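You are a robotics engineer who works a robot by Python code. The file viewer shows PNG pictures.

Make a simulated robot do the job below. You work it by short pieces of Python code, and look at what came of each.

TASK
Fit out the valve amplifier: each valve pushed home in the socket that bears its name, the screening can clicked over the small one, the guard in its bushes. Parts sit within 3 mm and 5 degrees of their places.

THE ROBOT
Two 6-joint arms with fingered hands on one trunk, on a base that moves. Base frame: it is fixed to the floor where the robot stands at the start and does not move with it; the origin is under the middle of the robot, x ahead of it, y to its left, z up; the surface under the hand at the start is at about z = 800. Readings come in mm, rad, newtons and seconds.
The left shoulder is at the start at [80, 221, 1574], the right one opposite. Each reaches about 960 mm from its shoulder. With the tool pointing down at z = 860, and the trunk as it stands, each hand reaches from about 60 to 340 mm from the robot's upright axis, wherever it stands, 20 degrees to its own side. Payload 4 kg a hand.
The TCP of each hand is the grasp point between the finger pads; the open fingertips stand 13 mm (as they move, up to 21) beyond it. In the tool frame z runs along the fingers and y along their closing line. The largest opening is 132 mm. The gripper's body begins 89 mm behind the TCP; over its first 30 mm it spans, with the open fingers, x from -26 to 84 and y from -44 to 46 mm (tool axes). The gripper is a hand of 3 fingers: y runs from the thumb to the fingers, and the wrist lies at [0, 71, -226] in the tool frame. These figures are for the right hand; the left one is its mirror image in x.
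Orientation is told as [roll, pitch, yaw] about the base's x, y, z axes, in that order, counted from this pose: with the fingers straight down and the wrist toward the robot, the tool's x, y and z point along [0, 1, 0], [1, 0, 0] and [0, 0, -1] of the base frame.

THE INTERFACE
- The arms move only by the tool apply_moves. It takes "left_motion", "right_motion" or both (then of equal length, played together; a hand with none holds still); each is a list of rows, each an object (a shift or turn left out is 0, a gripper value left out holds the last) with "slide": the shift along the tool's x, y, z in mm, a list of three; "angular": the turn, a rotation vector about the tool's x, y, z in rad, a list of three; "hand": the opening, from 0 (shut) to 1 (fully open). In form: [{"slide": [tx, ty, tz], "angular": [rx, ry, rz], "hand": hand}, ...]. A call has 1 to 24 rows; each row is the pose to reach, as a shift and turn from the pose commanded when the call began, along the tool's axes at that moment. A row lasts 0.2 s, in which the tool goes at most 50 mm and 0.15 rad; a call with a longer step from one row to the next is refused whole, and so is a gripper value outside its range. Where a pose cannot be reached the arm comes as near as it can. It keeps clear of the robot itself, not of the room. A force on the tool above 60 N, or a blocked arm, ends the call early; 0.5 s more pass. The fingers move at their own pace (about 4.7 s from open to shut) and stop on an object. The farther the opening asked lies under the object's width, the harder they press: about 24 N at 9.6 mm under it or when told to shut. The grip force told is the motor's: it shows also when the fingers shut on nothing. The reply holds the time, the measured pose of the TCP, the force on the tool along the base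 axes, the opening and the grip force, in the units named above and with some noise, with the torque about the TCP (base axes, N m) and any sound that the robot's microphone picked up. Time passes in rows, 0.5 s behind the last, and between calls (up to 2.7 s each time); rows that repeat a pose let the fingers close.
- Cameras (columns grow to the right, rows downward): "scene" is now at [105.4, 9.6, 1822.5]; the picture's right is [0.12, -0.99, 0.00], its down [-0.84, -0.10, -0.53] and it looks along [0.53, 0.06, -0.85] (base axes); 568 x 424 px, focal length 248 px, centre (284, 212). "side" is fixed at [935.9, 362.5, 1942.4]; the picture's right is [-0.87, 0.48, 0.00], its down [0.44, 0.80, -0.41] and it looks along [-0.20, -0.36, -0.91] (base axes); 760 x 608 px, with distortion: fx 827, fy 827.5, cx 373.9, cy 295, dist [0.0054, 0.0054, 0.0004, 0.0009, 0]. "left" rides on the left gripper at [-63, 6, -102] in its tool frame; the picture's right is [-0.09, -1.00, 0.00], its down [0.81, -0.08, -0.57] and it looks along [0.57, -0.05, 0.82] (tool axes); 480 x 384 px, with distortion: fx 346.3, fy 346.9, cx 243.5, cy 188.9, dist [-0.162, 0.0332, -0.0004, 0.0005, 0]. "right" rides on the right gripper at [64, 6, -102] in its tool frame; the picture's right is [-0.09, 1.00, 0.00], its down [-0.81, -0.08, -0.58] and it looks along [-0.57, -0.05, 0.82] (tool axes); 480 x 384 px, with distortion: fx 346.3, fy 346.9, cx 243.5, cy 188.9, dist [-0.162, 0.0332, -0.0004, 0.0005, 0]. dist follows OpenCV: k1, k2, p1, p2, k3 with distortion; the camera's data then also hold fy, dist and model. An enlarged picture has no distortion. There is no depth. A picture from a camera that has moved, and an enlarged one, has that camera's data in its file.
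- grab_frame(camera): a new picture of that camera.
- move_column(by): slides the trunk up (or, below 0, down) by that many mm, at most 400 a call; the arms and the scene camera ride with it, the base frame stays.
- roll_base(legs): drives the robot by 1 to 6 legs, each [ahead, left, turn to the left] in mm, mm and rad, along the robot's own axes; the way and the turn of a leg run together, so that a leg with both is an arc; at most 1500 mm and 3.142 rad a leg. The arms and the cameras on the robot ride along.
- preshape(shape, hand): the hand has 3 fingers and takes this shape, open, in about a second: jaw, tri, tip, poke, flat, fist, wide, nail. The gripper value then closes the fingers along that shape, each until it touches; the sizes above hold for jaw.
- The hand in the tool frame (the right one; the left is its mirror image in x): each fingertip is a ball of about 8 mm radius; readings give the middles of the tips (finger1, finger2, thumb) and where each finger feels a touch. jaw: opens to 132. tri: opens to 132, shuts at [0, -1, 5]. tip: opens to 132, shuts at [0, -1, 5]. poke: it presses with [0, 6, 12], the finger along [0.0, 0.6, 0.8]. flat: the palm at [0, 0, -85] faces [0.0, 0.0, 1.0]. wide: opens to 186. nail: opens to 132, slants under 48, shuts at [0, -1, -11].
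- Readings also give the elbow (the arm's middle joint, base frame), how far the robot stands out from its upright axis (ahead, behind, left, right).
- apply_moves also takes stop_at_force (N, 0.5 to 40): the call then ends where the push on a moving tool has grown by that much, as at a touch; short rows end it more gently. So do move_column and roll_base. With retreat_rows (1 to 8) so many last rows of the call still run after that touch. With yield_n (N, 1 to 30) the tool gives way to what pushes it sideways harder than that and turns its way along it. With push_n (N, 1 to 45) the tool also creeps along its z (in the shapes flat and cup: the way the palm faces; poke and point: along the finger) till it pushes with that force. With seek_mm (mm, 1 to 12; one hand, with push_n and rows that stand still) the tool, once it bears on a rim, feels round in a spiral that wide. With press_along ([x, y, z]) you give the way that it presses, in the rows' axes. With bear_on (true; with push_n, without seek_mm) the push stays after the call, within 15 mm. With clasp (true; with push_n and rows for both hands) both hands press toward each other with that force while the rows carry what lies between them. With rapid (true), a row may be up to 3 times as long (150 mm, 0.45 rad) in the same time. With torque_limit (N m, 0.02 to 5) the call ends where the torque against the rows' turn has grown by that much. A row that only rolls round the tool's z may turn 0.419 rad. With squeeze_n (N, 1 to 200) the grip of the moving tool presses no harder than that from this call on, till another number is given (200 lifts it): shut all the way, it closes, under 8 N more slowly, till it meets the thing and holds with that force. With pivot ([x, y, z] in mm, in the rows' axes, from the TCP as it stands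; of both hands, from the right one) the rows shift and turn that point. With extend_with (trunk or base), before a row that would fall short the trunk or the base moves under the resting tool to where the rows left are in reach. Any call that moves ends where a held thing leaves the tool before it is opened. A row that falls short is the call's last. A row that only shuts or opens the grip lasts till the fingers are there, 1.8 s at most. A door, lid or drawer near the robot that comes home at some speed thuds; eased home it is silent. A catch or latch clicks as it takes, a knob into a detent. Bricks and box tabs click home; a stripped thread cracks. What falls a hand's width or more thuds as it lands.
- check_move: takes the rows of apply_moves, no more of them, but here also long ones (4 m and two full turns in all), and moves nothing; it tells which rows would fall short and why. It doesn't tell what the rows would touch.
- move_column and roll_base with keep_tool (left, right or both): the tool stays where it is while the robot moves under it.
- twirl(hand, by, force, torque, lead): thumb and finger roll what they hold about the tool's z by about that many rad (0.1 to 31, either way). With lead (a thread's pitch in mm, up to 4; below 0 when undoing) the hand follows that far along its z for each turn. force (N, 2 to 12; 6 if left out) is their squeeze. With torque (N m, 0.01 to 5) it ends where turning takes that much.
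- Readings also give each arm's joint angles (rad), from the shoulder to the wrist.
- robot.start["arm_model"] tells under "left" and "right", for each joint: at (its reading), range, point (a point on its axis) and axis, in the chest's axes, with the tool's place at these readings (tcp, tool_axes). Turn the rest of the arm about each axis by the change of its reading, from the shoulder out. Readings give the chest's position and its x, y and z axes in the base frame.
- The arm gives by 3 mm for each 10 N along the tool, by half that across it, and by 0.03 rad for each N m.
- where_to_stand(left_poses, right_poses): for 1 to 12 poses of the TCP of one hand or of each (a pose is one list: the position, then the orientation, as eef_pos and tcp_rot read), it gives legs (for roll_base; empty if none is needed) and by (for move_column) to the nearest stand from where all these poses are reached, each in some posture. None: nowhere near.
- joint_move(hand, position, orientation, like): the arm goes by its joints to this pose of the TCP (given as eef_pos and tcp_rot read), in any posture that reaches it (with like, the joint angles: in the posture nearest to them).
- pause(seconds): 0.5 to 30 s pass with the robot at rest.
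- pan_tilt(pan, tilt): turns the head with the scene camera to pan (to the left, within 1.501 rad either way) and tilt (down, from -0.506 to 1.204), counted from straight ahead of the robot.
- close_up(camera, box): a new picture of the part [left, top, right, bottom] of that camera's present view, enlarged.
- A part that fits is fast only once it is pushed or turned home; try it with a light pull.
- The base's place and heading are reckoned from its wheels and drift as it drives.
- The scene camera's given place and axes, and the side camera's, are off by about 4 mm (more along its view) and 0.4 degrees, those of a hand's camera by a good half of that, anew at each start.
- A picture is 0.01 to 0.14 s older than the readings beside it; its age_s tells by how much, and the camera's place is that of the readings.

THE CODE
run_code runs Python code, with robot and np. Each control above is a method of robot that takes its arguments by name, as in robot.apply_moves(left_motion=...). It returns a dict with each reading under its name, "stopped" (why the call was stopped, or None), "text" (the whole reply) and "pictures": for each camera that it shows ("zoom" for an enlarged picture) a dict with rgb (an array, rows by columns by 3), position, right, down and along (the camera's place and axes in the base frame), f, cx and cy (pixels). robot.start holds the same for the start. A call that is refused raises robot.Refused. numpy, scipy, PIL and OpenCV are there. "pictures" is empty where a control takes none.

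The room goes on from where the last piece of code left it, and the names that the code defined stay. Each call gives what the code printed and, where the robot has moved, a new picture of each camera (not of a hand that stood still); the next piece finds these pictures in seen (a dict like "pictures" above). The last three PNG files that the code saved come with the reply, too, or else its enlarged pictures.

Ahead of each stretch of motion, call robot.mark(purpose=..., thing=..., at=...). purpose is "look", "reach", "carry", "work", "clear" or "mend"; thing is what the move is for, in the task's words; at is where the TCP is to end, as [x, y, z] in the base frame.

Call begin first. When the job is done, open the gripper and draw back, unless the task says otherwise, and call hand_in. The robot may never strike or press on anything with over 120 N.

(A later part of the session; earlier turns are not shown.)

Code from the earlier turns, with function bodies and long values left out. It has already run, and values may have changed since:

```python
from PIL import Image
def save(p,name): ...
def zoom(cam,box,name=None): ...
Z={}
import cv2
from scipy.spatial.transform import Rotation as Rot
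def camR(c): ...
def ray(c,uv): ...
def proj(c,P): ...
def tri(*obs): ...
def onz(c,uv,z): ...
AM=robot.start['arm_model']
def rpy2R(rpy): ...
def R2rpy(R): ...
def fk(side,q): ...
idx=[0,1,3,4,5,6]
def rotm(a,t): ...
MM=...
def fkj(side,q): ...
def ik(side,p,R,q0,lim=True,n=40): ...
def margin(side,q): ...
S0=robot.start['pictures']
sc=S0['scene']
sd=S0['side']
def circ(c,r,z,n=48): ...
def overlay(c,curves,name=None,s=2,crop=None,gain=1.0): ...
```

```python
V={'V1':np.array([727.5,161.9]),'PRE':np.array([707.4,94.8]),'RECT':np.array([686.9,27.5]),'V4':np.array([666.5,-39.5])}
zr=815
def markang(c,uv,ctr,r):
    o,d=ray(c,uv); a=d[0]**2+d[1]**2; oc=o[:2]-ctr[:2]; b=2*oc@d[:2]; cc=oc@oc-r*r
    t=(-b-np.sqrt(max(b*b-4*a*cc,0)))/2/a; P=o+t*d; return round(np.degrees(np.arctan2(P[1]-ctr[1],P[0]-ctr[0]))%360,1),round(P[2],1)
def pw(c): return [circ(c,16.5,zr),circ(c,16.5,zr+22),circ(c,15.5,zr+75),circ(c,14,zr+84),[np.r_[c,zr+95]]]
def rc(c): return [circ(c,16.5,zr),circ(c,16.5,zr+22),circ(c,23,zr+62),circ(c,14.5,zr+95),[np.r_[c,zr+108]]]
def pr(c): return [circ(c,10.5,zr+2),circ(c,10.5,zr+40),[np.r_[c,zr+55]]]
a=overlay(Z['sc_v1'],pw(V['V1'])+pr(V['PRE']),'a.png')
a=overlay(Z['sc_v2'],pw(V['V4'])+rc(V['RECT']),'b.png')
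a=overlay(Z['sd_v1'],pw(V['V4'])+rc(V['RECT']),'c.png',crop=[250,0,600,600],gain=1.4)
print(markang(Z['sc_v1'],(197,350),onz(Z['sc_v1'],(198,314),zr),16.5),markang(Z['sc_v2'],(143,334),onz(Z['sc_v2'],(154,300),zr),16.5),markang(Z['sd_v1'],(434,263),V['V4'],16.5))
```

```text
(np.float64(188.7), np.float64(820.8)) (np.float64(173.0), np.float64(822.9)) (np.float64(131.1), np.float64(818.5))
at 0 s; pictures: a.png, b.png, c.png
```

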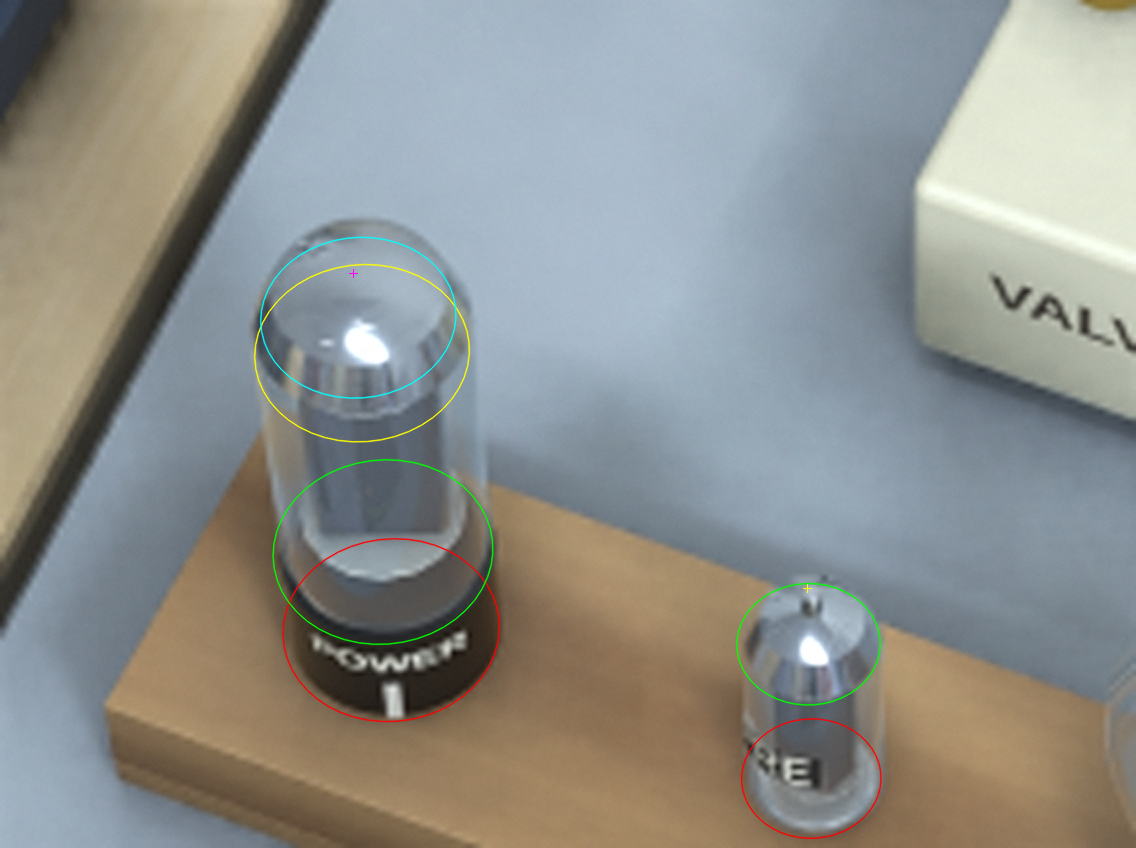

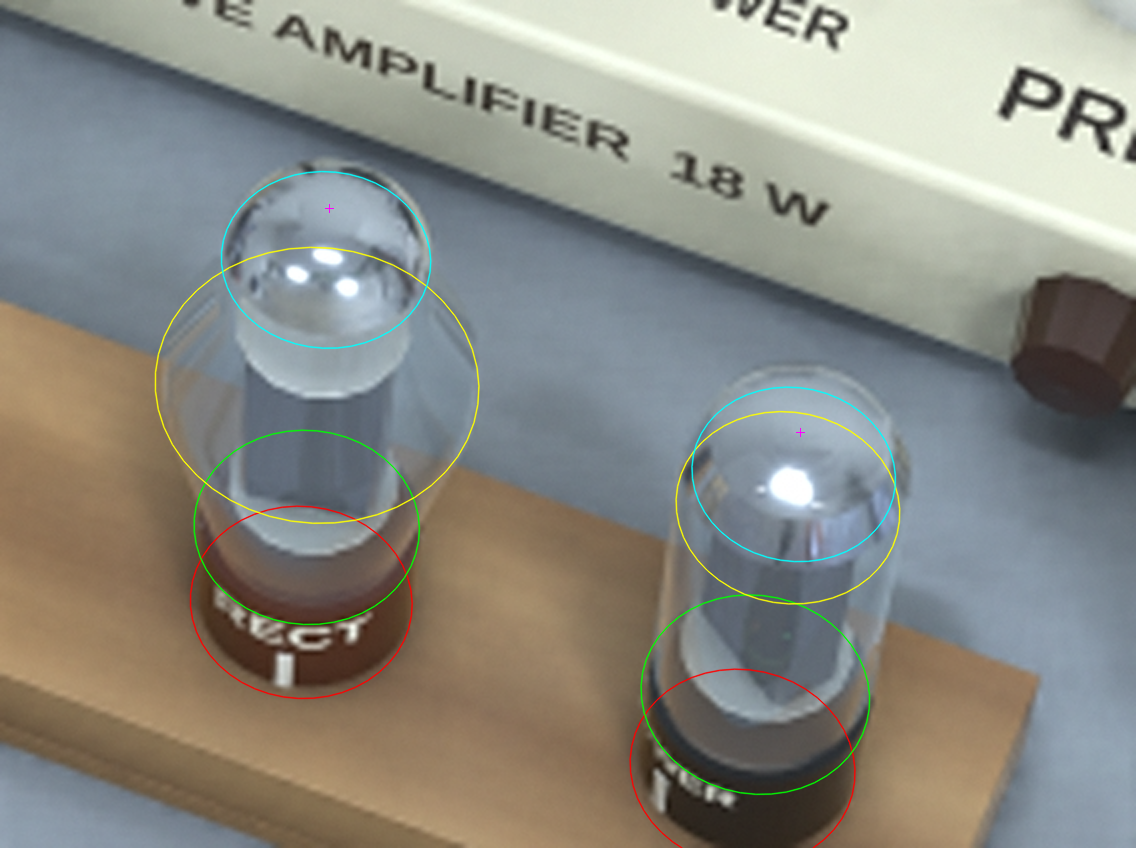

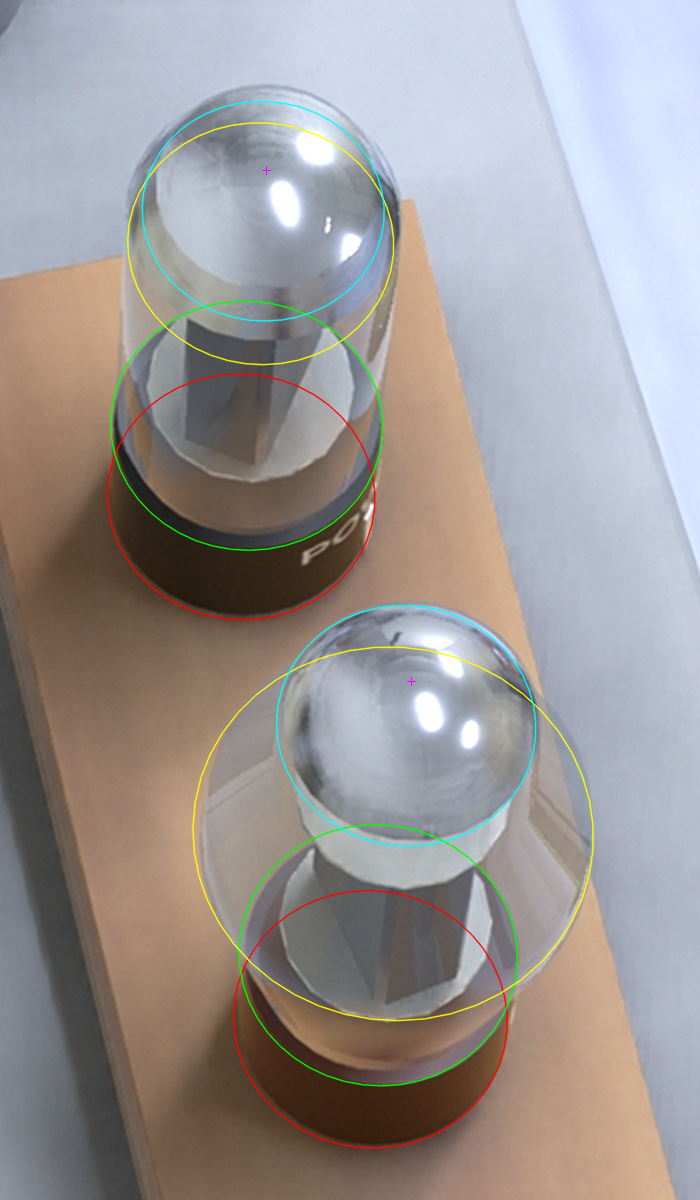

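```python
SK={'RECT':np.array([828.7,22.1,860.5]),'P1':np.array([810.7,-37.4,860.5]),'PRE':np.array([794.1,-91.9,856]),'P2':np.array([777.5,-146.4,860.5])}
poses=[(727,162,890,160),(727,162,1000,160),(707,95,848,100),(687,27,900,145),(666,-40,890,100),(662,-132,845,135),
(829,22,935,135),(829,22,1000,135),(777,-146,930,135),(794,-92,885,150),(1005,-27,955,166),(1005,-27,1110,166),(803,-62,1130,163),(803,-62,1000,163)]
def evalstand(bx,by,h,dz,verbose=False):
    Rb=Rot.from_euler('z',h).as_matrix(); c=np.array([bx,by,1574.5+dz])+Rb@np.array([7,0,0]); out=[]
    for x,y,z,ps in poses:
        q,e=ik('right',Rb.T@(np.array([x,y,z])-c),Rb.T@rpy2R([0,0,np.radians(ps)]),[-.43,.06,0,1.6,-.6,-1.37,-2])
        out.append(margin('right',q) if e<.5 else -e/100)
        if verbose: print((x,y,z,ps),q[idx],round(out[-1],2))
    return min(out)
res=[]
for bx in (280,320,360):
  for by in (-60,0):
    for h in (0,.15):
      for dz in (0,-50,-100):
        res.append((round(evalstand(bx,by,h,dz),2),bx,by,h,dz))
print(sorted(res,reverse=True))
evalstand(320,0,0,-50,True)
Z['sc_l']=zoom('scene',[70,100,270,250],'a.png')
```

```text
[(np.float64(0.19), 280, 0, 0.15, 0), (np.float64(0.17), 320, 0, 0, 0), (np.float64(0.15), 320, 0, 0.15, 0), (np.float64(0.12), 360, 0, 0, 0), (np.float64(0.1), 360, 0, 0.15, 0), (np.float64(0.09), 320, -60, 0.15, 0), (np.float64(0.09), 280, 0, 0, -50), (np.float64(0.08), 360, -60, 0, 0), (np.float64(0.07), 280, 0, 0.15, -50), (np.float64(0.05), 360, -60, 0.15, 0), (np.float64(0.04), 320, 0, 0, -50), (np.float64(0.02), 320, 0, 0.15, -50), (np.float64(0.02), 280, -60, 0.15, -50), (np.float64(-0.01), 360, 0, 0, -50), (np.float64(-0.01), 320, -60, 0, -50), (np.float64(-0.03), 280, -60, 0, -50), (np.float64(-0.09), 360, 0, 0.15, -50), (np.float64(-0.09), 280, 0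, 0, -100), (np.float64(-0.13), 320, -60, 0.15, -50), (np.float64(-0.18), 280, 0, 0.15, -100), (np.float64(-0.21), 360, -60, 0, -50), (np.float64(-0.27), 280, -60, 0, -100), (np.float64(-0.28), 320, 0, 0, -100), (np.float64(-0.33), 360, -60, 0.15, -50), (np.float64(-0.37), 320, 0, 0.15, -100), (np.float64(-0.38), 280, -60, 0, 0), (np.float64(-0.41), 280, -60, 0.15, -100), (np.float64(-0.48), 360, 0, 0, -100), (np.float64(-0.49), 320, -60, 0, -100), (np.float64(-0.56), 280, 0, 0, 0), (np.float64(-0.58), 360, 0, 0.15, -100), (np.float64(-0.62), 320, -60, 0.15, -100), (np.float64(-0.71), 360, -60, 0, -100), (np.float64(-0.85), 360, -60, 0.15, -100), (np.float64(-0.97), 280, -60, 0.15, 0), (np.float64(-1.74), 320, -60, 0, 0)]
(727, 162, 890, 160) [-1.01  0.29  1.21 -0.69 -1.38 -1.69] 0.63
(727, 162, 1000, 160) [-1.01  0.29  1.54 -0.68 -1.63 -1.9 ] 0.37
(707, 95, 848, 100) [-0.92  0.33  1.02 -0.51 -1.84 -0.84] 0.17
(687, 27, 900, 145) [-0.91 -0.04  1.65 -0.7  -1.57 -1.64] 0.44
(666, -40, 890, 100) [-0.79 -0.07  1.65 -0.6  -1.96 -1.09] 0.04
(662, -132, 845, 135) [-0.59 -0.32  1.75 -0.7  -1.34 -1.63] 0.67
(829, 22, 935, 135) [-0.66  0.26  1.38 -0.69 -1.55 -1.71] 0.46
(829, 22, 1000, 135) [-0.66  0.27  1.56 -0.7  -1.69 -1.83] 0.31
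(777, -146, 930, 135) [-0.37 -0.09  1.79 -0.64 -1.42 -1.98] 0.59
(794, -92, 885, 150) [-0.46 -0.03  1.6  -0.61 -1.21 -2.04] 0.8
(1005, -27, 955, 166) [-0.38  0.57  0.97 -0.46 -0.99 -2.37] 0.63
(1005, -27, 1110, 166) [-0.38  0.6   1.36 -0.39 -1.38 -2.56] 0.44
(803, -62, 1130, 163) [-0.5   0.15  2.13 -0.48 -1.73 -2.56] 0.27
(803, -62, 1000, 163) [-0.5   0.01  1.89 -0.48 -1.39 -2.39] 0.61
at 0 s; pictures: a.png
```

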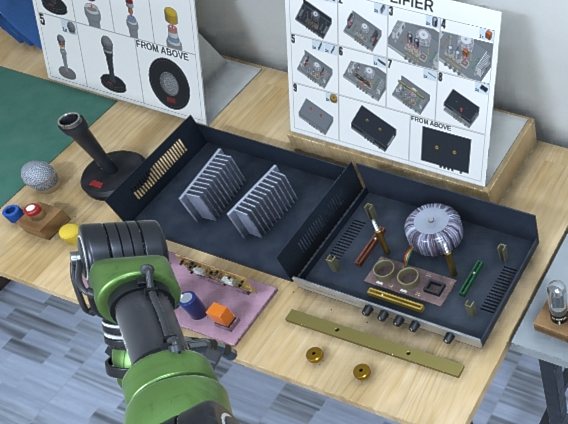

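```python
c=Z['sc_l']
for n,uv,z in [('boardBL',(293,128),880),('boardBR',(484,186),880),('boardBL',(293,128),930),('boardBR',(484,186),930),('ampFR',(484,347),800),('ampBR',(538,243),870),('mic',(70,122),950),('micbase',(112,172),800),('coverwall_bottom',(296,282),800),('coverwall top',(278,262),880),('toroid',(432,225),860)]: print(n,onz(c,uv,z))
print(proj(c,[[757,593,972],[757+90,593,972],[757,593,880]]))
print(robot.where_to_stand(right_poses=[[x-315,y,z,0,0,float(np.radians(p))] for x,y,z,p in poses[2:]])['text'])
print(ik('right',np.array([372-5,27,1000-1574.5]),rpy2R([0,0,np.radians(130)]),[-.43,.06,0,1.6,-.6,-1.37,-2]))
```

```text
boardBL [1049.72  721.15  880.  ]
boardBR [946.27 328.11 880.  ]
boardBL [999.62 683.41 930.  ]
boardBR [901.67 311.21 930.  ]
ampFR [662.67 280.07 800.  ]
ampBR [837.16 212.18 870.  ]
mic [ 948.21 1067.54  950.  ]
micbase [ 968.74 1093.33  800.  ]
coverwall_bottom [754.53 639.28 800.  ]
coverwall top [739.58 634.06 880.  ]
toroid [862.87 406.87 860.  ]
[[284.14 220.37]
 [303.89 178.11]
 [305.38 255.99]]
legs: [[150.0, 150.0, 0.0]]
by: 0.0
(array([-0.89,  0.02,  0.  ,  1.73, -0.71, -1.83, -1.54]), np.float64(0.02559048424875925))
at 0 s; pictures: scene, side
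```

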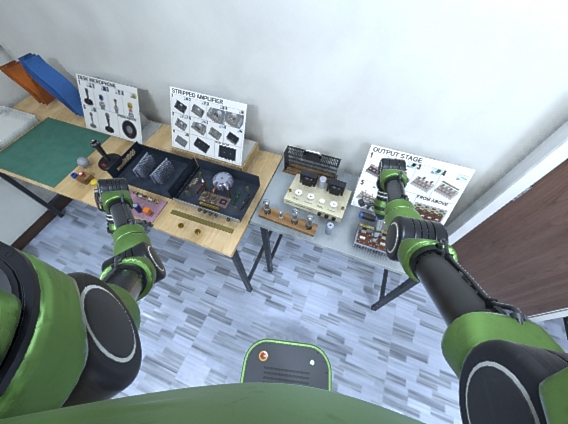

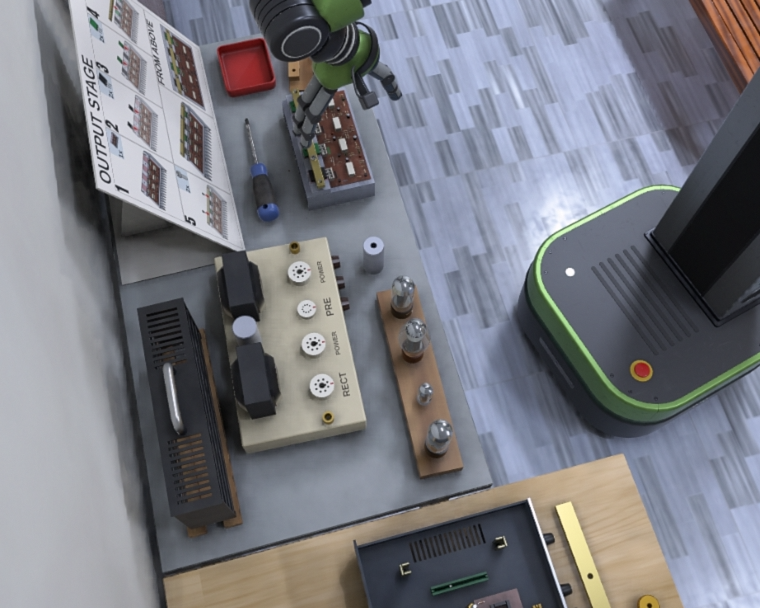

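```python
for x,y,z,p in poses:
    r=robot.where_to_stand(right_poses=[[x-315,y,z,0,0,float(np.radians(p))]]); print((x,y,z,p),r.get('legs'),r.get('by'))
```

```text
(727, 162, 890, 160) [] -200.0
(727, 162, 1000, 160) [] -100.0
(707, 95, 848, 100) [[0.0, 150.0, 0.0]] -100.0
(687, 27, 900, 145) [] 0.0
(666, -40, 890, 100) [] 0.0
(662, -132, 845, 135) [] 0.0
(829, 22, 935, 135) [] -100.0
(829, 22, 1000, 135) [] -100.0
(777, -146, 930, 135) [] 0.0
(794, -92, 885, 150) [] -100.0
(1005, -27, 955, 166) [[75.0, 75.0, 0.0]] -100.0
(1005, -27, 1110, 166) [[75.0, 0.0, 0.0]] 0.0
(803, -62, 1130, 163) [] 0.0
(803, -62, 1000, 163) [] 0.0
at 0 s; pictures: scene, side
```

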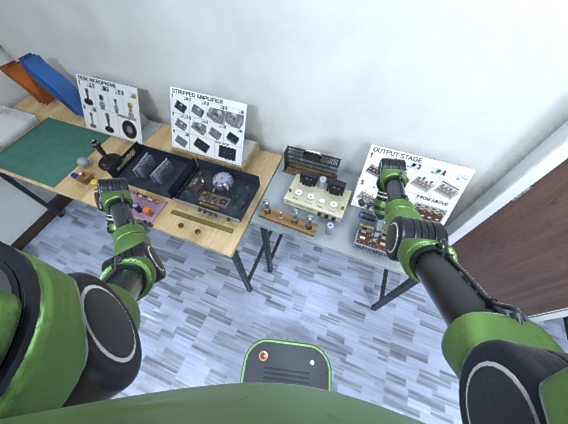

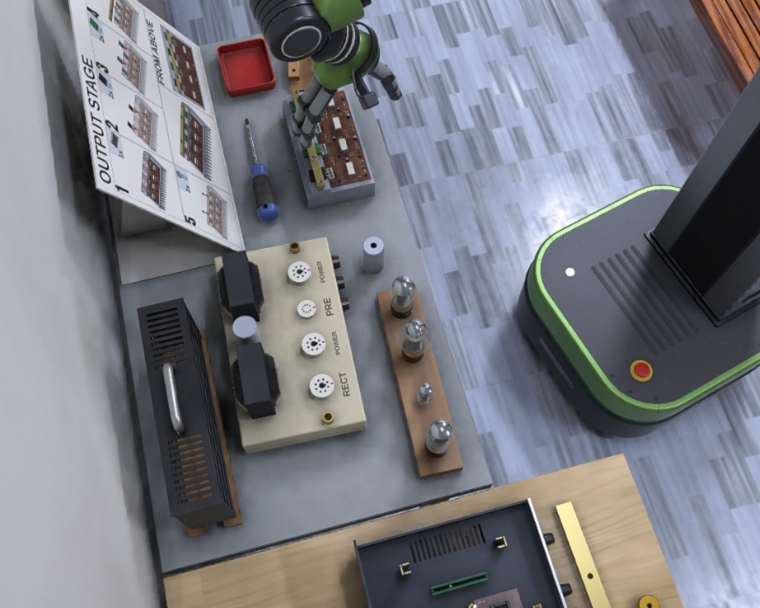

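```python
st=robot.start
cmdP=np.array(st['right_eef_pos'],float); cmdR=rpy2R(st['right_tcp_rot'])
def rows_for(path,P0=None,Rc=None):
    P0=cmdP if P0 is None else P0; Rc=cmdR if Rc is None else Rc; out=[]
    for w in path:
        d={'slide':(Rc.T@(np.array(w[0],float)-P0)).tolist(),'angular':Rot.from_matrix(Rc.T@w[1]).as_rotvec().tolist()}
        if len(w)>2 and w[2] is not None: d['hand']=float(np.clip(w[2]/132,0,1))
        out.append(d)
    return out
def RY(deg): return rpy2R([0,0,np.radians(deg)])
path=[([580,-200,960],RY(45)),([500,-100,960],RY(90)),([372,27,1000],RY(130))]+[([x-315,y,z],RY(p)) for x,y,z,p in poses]
r=robot.check_move(right_motion=rows_for(path)); print(r['text'])
```

```text
right hand would fall short: row 1 (row 1: joint 5 at its end (1 is at the shoulder); short by 83.0 mm and 0.716 rad; another posture of the arm reaches the last pose; with extend_with the robot looks for a place from which the rows are in reach)
right fingertips at the last pose, as now bent (base frame): [[411.0, -53.0, 998.0], [418.0, -30.0, 998.0], [557.0, -85.0, 999.0]]
at 0 s; pictures: scene, side
```

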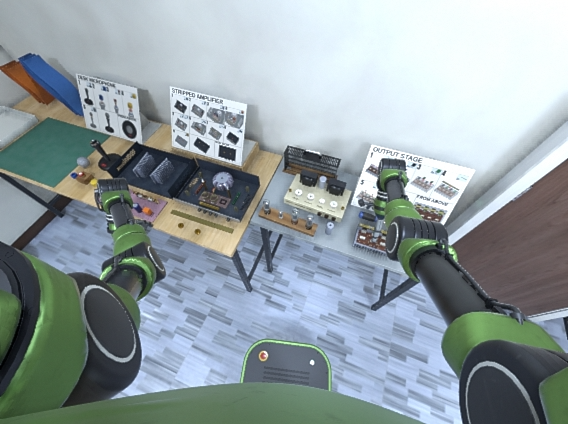

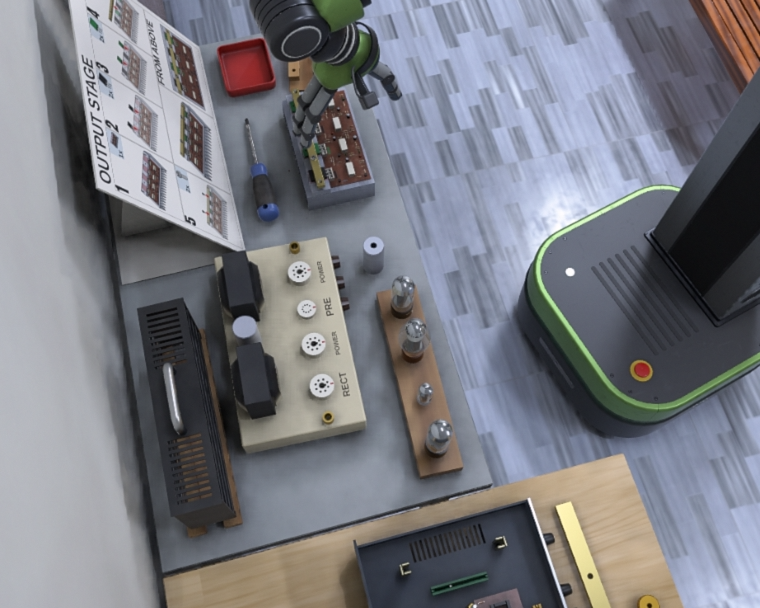

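```python
def chest(s): return np.array(s['chest position'],float), Rot.from_matrix(np.array(s['chest axes']).T).as_matrix()
cp,cR=chest(st)
qa=np.array(st['right_joint angles']); qb,_=ik('right',cR.T@(np.array([372,27,1000])-cp),cR.T@RY(130),[-.43,.06,0,1.6,-.6,-1.37,-2])
p0,Rr,_,_=fkj('right',qa); print(cp+cR@p0, st['right_eef_pos'])
lead=[]
for t in np.linspace(0,1,7)[1:]:
    p,R_,_,_=fkj('right',qa+(qb-qa)*t); lead.append((cp+cR@p,cR@R_)); print(lead[-1][0],np.degrees(R2rpy(lead[-1][1])))
r=robot.check_move(right_motion=rows_for(lead+[([x-315,y,z],RY(p)) for x,y,z,p in poses])); print(r['text'])
```

```text
[ 619.26 -276.87  988.52] [623.3, -275.5, 984.3]
[ 615.88 -193.09  972.6 ] [ 1.35 -4.84 21.73]
[ 590.43 -115.54  963.92] [ 1.08 -7.93 43.87]
[546.74 -51.16 962.11] [-0.09 -8.96 66.18]
[490.95  -4.92 967.19] [-1.22 -7.8  88.22]
[430.32  20.96 979.57] [ -1.41  -4.64 109.56]
[ 371.98   26.99 1000.  ] [ -0.  -0. 130.]
right hand would fall short: row 1 (row 1: joint 5 at its end (1 is at the shoulder); short by 65.0 mm and 0.314 rad; another posture of the arm reaches the last pose; with extend_with the robot looks for a place from which the rows are in reach)
right fingertips at the last pose, as now bent (base frame): [[411.0, -53.0, 998.0], [418.0, -30.0, 998.0], [557.0, -85.0, 999.0]]
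at 0 s; pictures: scene, side
```

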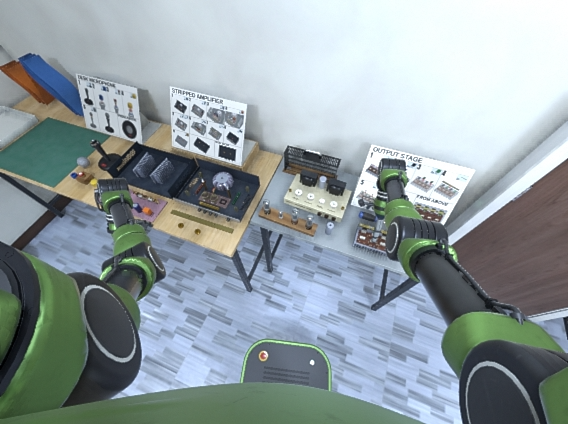

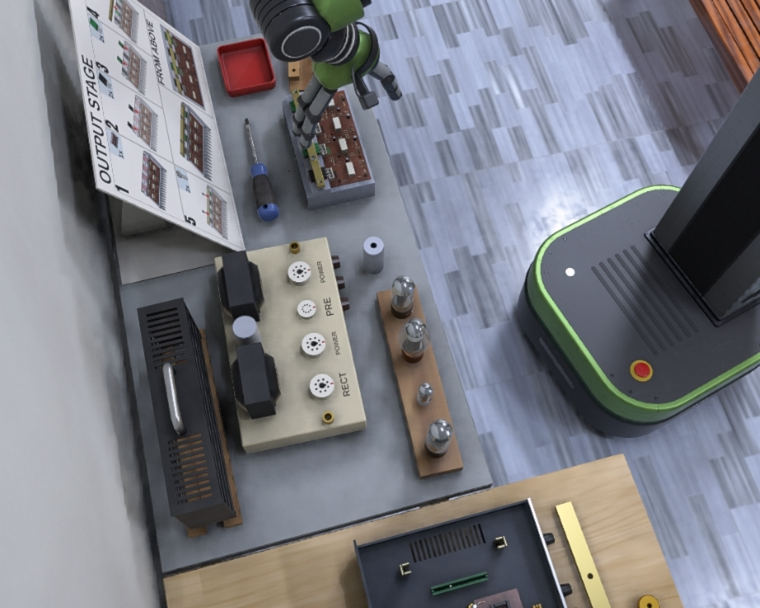

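```python
robot.mark(purpose='reach',thing='RECT valve',at=[687,27,1000])
r=robot.joint_move(hand='right',position=[372,27,1000],orientation=[0,0,float(np.radians(130))],like=qb.tolist()); print(r['text']); last=r
cmdP=np.array([372,27,1000.]); cmdR=RY(130)
r=robot.check_move(right_motion=rows_for([([x-315,y,z],RY(p)) for x,y,z,p in poses])); print(r['text'])
```

```text
time: 3.3
left_eef_pos: [441.6, 593.6, 985.3]
left_tcp_rot: [0.0, 0.002, 0.0]
left_contact_force: [-0.8, 0.8, 0.3]
left_moment: [-0.05, 0.0, -0.01]
left_finger_gap: 131.7
left_grip_force: 0.2
left_shape: jaw
left_fingertips: [[-11.5, 74.6, 4.0], [12.5, 74.6, 5.2], [0.0, -75.0, 4.2]]
left_joint angles: [0.712, 0.559, 0.0, 0.937, -0.483, -2.012, -0.805]
left_elbow: [255.1, 372.7, 1276.1]
right_eef_pos: [370.9, 27.9, 999.5]
right_tcp_rot: [0.002, 0.001, 2.27]
right_contact_force: [0.2, -0.2, 0.5]
right_moment: [0.02, -0.01, -0.04]
right_finger_gap: 132.3
right_grip_force: 0.0
right_shape: jaw
right_fingertips: [[12.0, 74.1, 5.2], [-12.3, 74.1, 5.0], [0.1, -75.6, 3.9]]
right_joint angles: [-0.888, 0.017, 0.0, 1.738, -0.712, -1.834, -1.546]
right_elbow: [107.4, -182.5, 1198.4]
trunk travel left (down, up): [-827.0, 13.0]
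robot x, y, heading: [-2.4, -0.4, -0.005]
stands out: [580.0, 290.0, 651.0, 319.0]
chest position: [2.2, 2.0, 1574.7]
chest axes: [[1.0, 0.0, -0.002], [0.0, 1.0, -0.0016], [0.002, 0.0016, 1.0]]
head pan, tilt: [0.115, 1.005]
every row is in reach
right fingertips at the last pose, as now bent (base frame): [[414.0, -52.0, 995.0], [421.0, -29.0, 995.0], [560.0, -84.0, 996.0]]
at 3 s; pictures: scene, right, side
```

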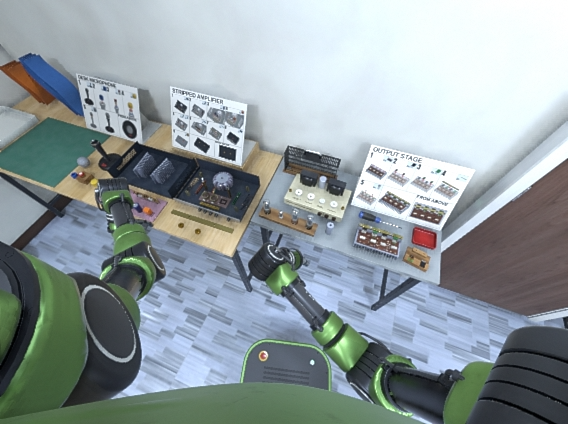

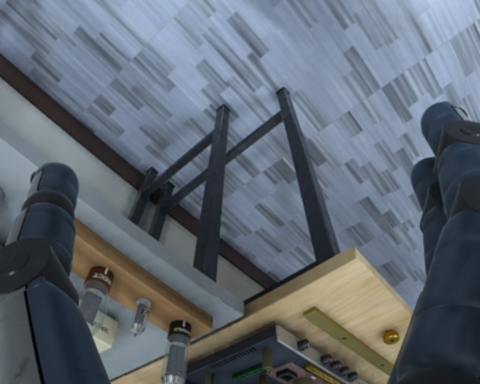

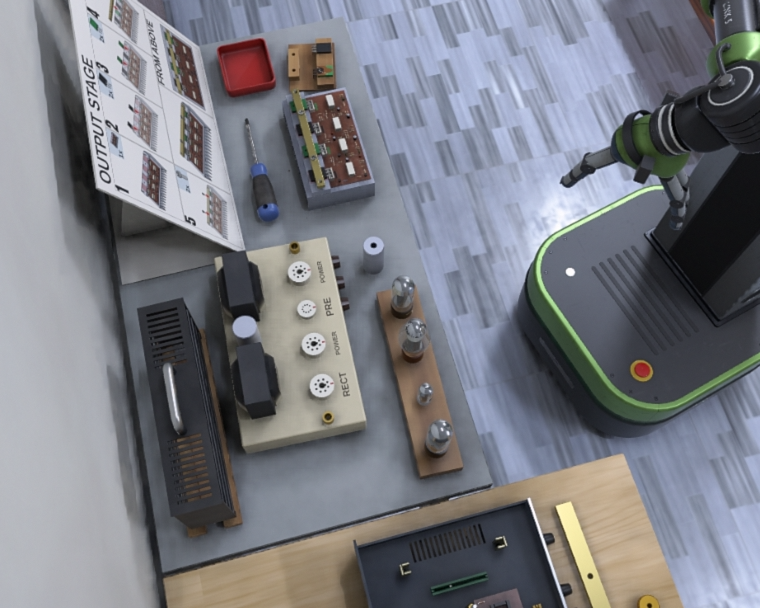

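```python
Z['h0_pre']=zoom('right',[105,285,180,345],'a.png')
Z['h0_rect']=zoom('right',[60,255,140,319],'b.png')
Z['h0_v1']=zoom('right',[140,310,220,374],'c.png')
print({k:v for k,v in Z['h0_pre'].items() if k!='rgb'})
print({k:v for k,v in seen['right'].items() if k!='rgb'})
```

```text
{'position': array([ 320.2,   -8.1, 1101.4]), 'right': array([-0.57,  0.82, -0.  ]), 'down': array([0.67, 0.47, 0.57]), 'along': array([ 0.47,  0.33, -0.82]), 'f': 1941.3, 'cx': 835.3, 'cy': -547.9, 'age_s': 0.048}
{'position': array([ 320.2,   -8.1, 1101.4]), 'right': array([-0.57,  0.82, -0.  ]), 'down': array([0.67, 0.47, 0.57]), 'along': array([ 0.47,  0.33, -0.82]), 'f': 346.3, 'cx': 243.5, 'cy': 188.9, 'fy': 346.9, 'dist': array([-0.16,  0.03, -0.  ,  0.  ,  0.  ]), 'model': 'radial', 'age_s': 0.048}
at 3 s; pictures: a.png, b.png, c.png
```

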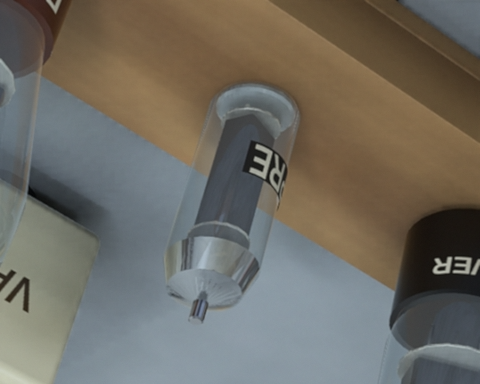

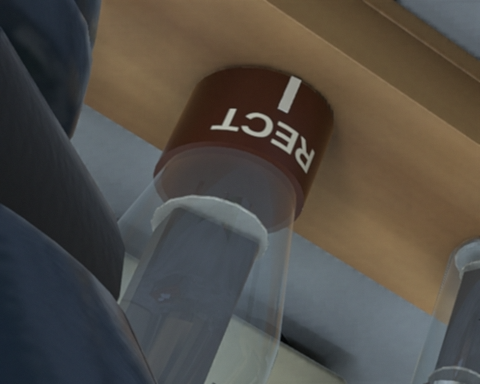

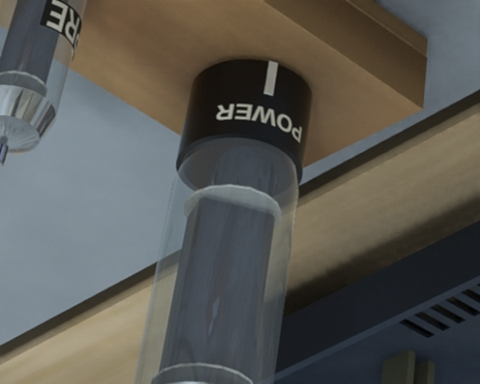

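```python
def brief(r):
    print('t',r['time'],'stopped:',r['stopped'],'| pos',r['right_eef_pos'],'rot',np.degrees(r['right_tcp_rot']),'| F',r['right_contact_force'],'M',r['right_moment'],'| gap',r['right_finger_gap'],'grip',r['right_grip_force'],'\n  tips',r['right_fingertips'],'q',r['right_joint angles'])
    known=('time','left_','right_eef_pos','right_tcp_rot','right_contact_force','right_moment','right_finger_gap','right_grip_force','right_shape','right_fingertips','right_joint','right_elbow','trunk travel','robot x','stands out','chest','head pan')
    for l in r['text'].split('\n'):
        if not l.startswith(known): print('  >',l)
robot.mark(purpose='reach',thing='RECT valve',at=[687,27,1000])
r=robot.roll_base(legs=[[315,0,0]]); last=r; print(r['text'])
```

```text
time: 5.5
left_eef_pos: [758.1, 592.4, 985.2]
left_tcp_rot: [-0.003, 0.005, -0.004]
left_contact_force: [0.0, 0.2, 0.4]
left_moment: [0.03, 0.03, 0.01]
left_finger_gap: 131.7
left_grip_force: 0.0
left_shape: jaw
left_fingertips: [[-11.5, 74.6, 4.0], [12.5, 74.6, 5.2], [0.0, -75.0, 4.2]]
left_joint angles: [0.714, 0.553, 0.0, 0.949, -0.485, -2.016, -0.81]
left_elbow: [562.5, 368.9, 1273.4]
right_eef_pos: [685.3, 25.9, 999.5]
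right_tcp_rot: [0.003, 0.0, 2.264]
right_contact_force: [0.2, -0.3, 0.1]
right_moment: [0.01, 0.02, 0.0]
right_finger_gap: 132.3
right_grip_force: 0.1
right_shape: jaw
right_fingertips: [[12.0, 74.1, 5.2], [-12.3, 74.1, 5.0], [0.1, -75.6, 3.9]]
right_joint angles: [-0.892, 0.012, 0.0, 1.749, -0.714, -1.838, -1.546]
right_elbow: [416.8, -188.0, 1202.3]
trunk travel left (down, up): [-827.0, 13.0]
robot x, y, heading: [310.7, -1.7, -0.003]
stands out: [583.0, 290.0, 651.0, 319.0]
chest position: [319.3, 3.2, 1573.2]
chest axes: [[1.0, -0.0046, -0.0058], [0.0046, 1.0, -0.0015], [0.0058, 0.0015, 1.0]]
head pan, tilt: [0.115, 1.004]
at 6 s; pictures: scene, right, left, side
```

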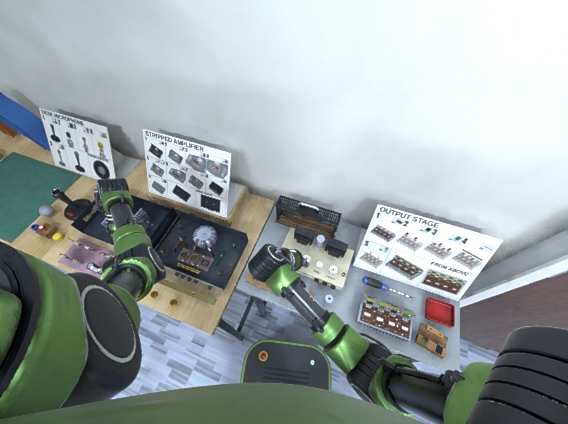

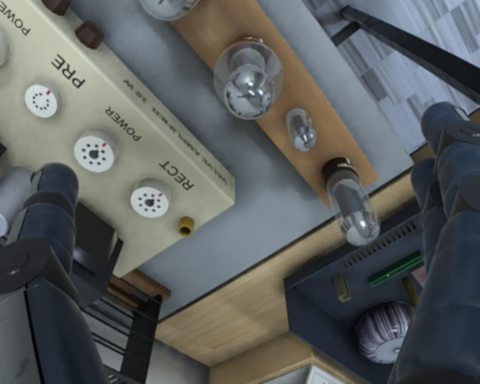

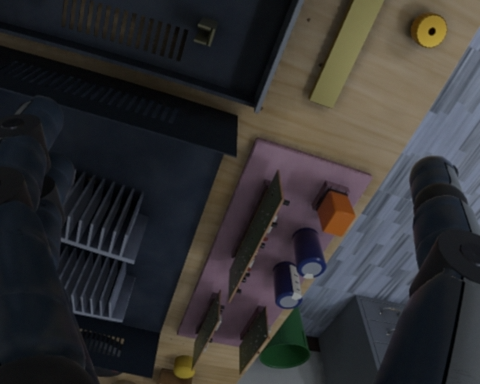

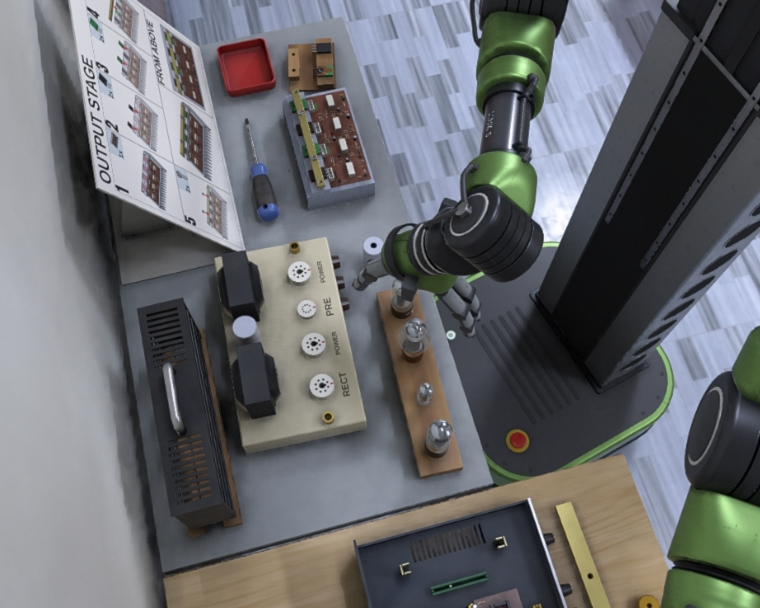

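```python
H1=seen['right']; st1=last
Z['h1_s']=zoom('right',[10,75,210,245]); Z['h1_v']=zoom('right',[200,25,350,160]); Z['sd_h1']=zoom('side',[345,240,495,360])
sk=[circ(SK['RECT'],16,860.5),circ(SK['P1'],16,860.5),circ(SK['PRE'],13,856),circ([841.5,64.4],7.5,858.5)]
overlay(Z['h1_s'],sk,'a.png'); overlay(Z['h1_v'],rc(V['RECT'])+pr(V['PRE']),'b.png')
def pose(s): return np.array(s['right_eef_pos'],float),rpy2R(s['right_tcp_rot'])
def sph(c,P,r):
    d=np.array(P)-c['position']; d/=np.linalg.norm(d); u=np.cross(d,[0.3,1,0.1]); u/=np.linalg.norm(u); v=np.cross(d,u); t=np.linspace(0,2*np.pi,40)
    return P+r*(np.outer(np.cos(t),u)+np.outer(np.sin(t),v))
p,R_=pose(last)
overlay(Z['sd_h1'],[sph(Z['sd_h1'],p+R_@np.array(t),8) for t in last['right_fingertips']],'c.png',s=1.5);
```

```text
at 6 s; pictures: a.png, b.png, c.png
```

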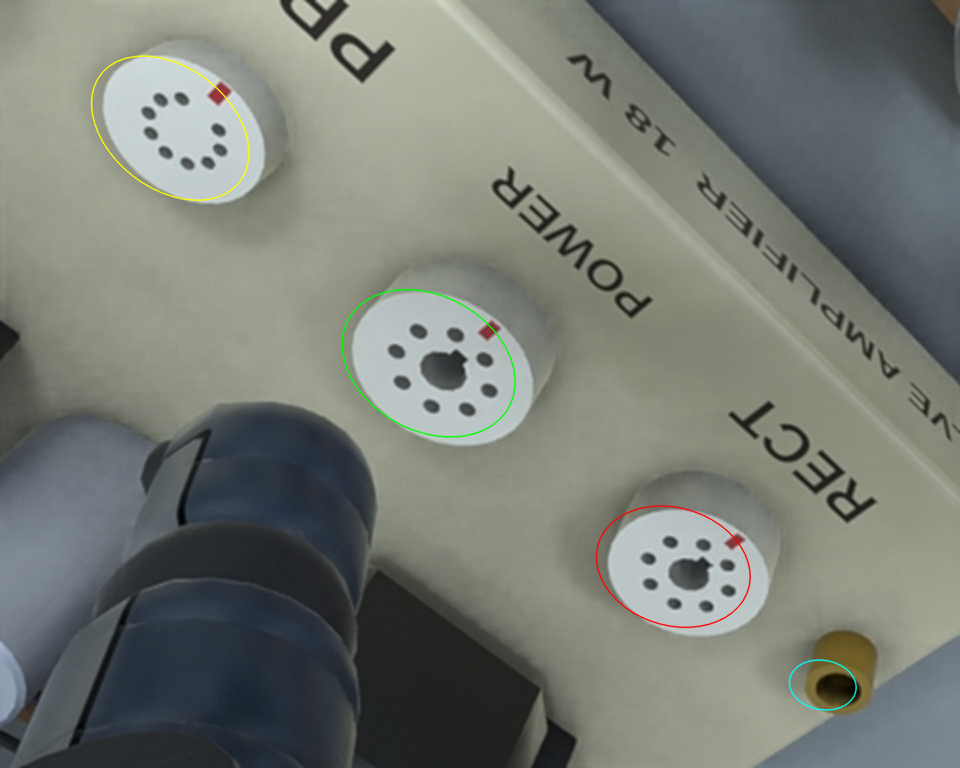

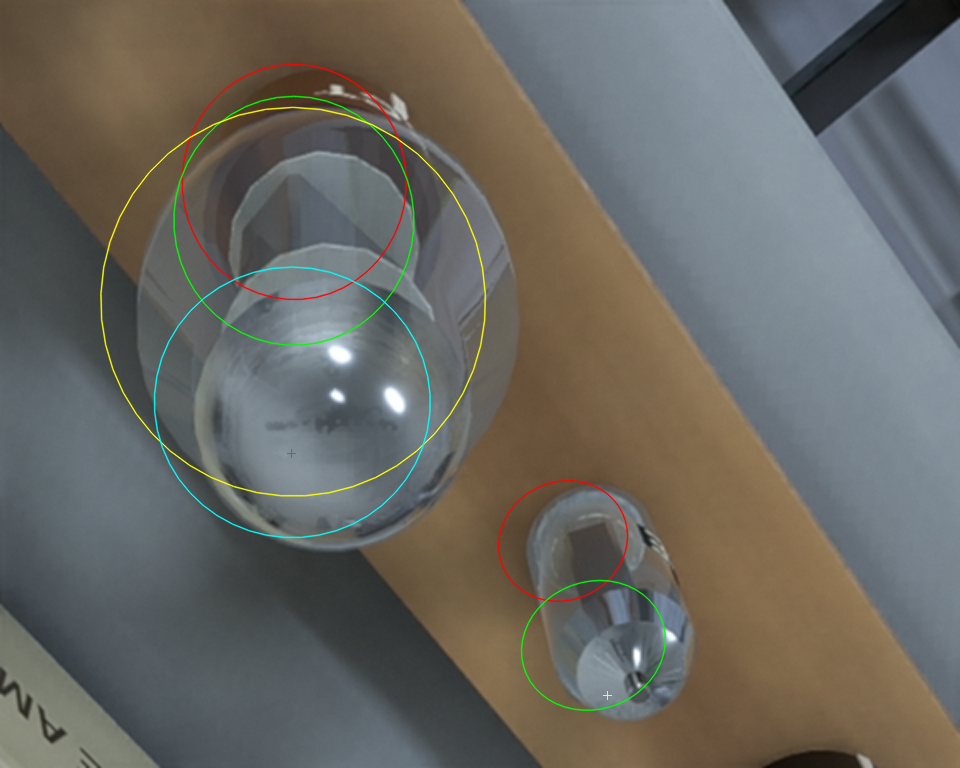

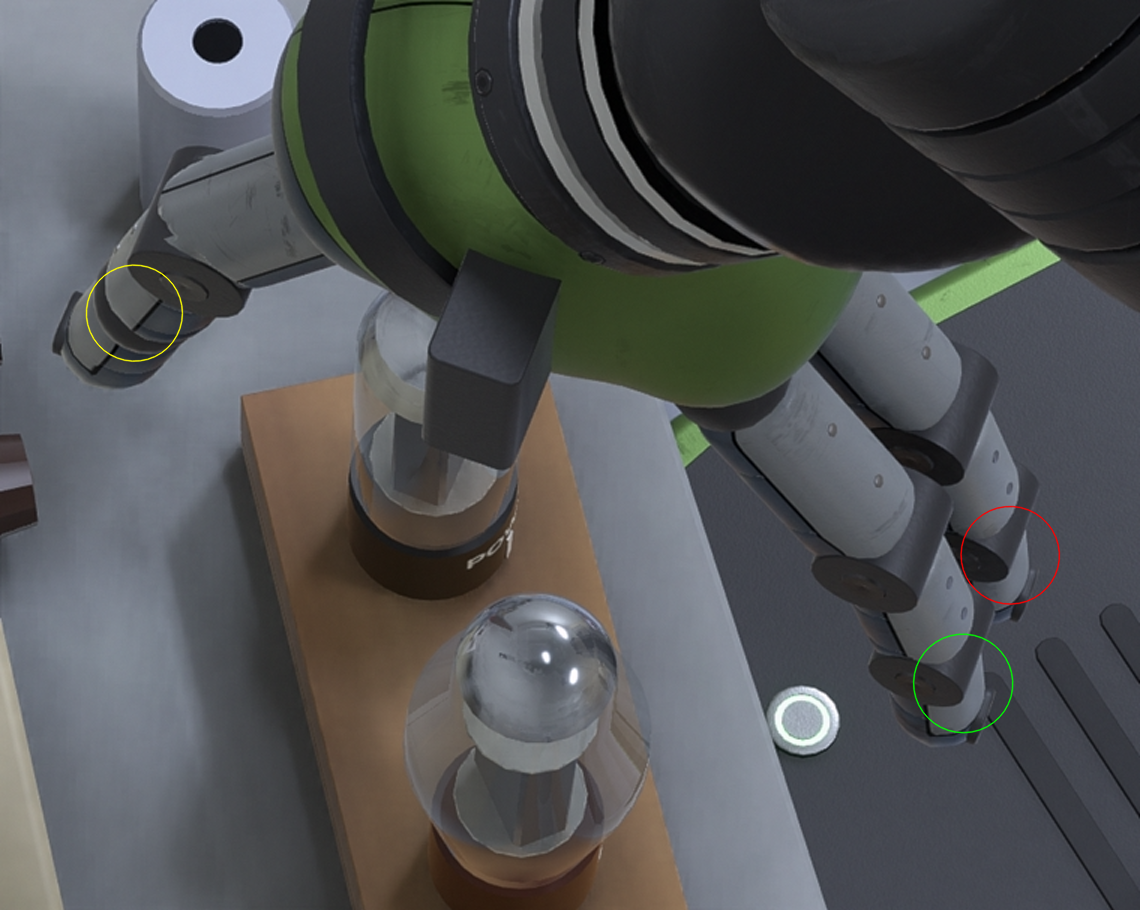

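```python
Z['h1_t']=zoom('right',[10,140,110,220]); Z['h1_f']=zoom('right',[370,90,480,200])
tp=[p+R_@np.array(t) for t in last['right_fingertips']]
overlay(Z['h1_t'],[sph(H1,tp[2],8),sph(H1,tp[2],9)],'a.png',gain=1.5); overlay(Z['h1_f'],[sph(H1,t,8) for t in tp[:2]],'b.png',gain=1.5);
print(R_.T@(H1['position']-p), (camR(H1)@R_).round(4).tolist())
Z['h1_s1']=zoom('right',[0,65,90,137]);Z['h1_s2']=zoom('right',[55,118,137,184]);Z['h1_s3']=zoom('right',[115,168,207,242],'c.png')
```

```text
[  64.72    6.97 -101.01] [[-0.0897, 0.996, -0.0015], [-0.8149, -0.0743, -0.5748], [-0.5726, -0.0503, 0.8183]]
at 6 s; pictures: a.png, b.png, c.png
```

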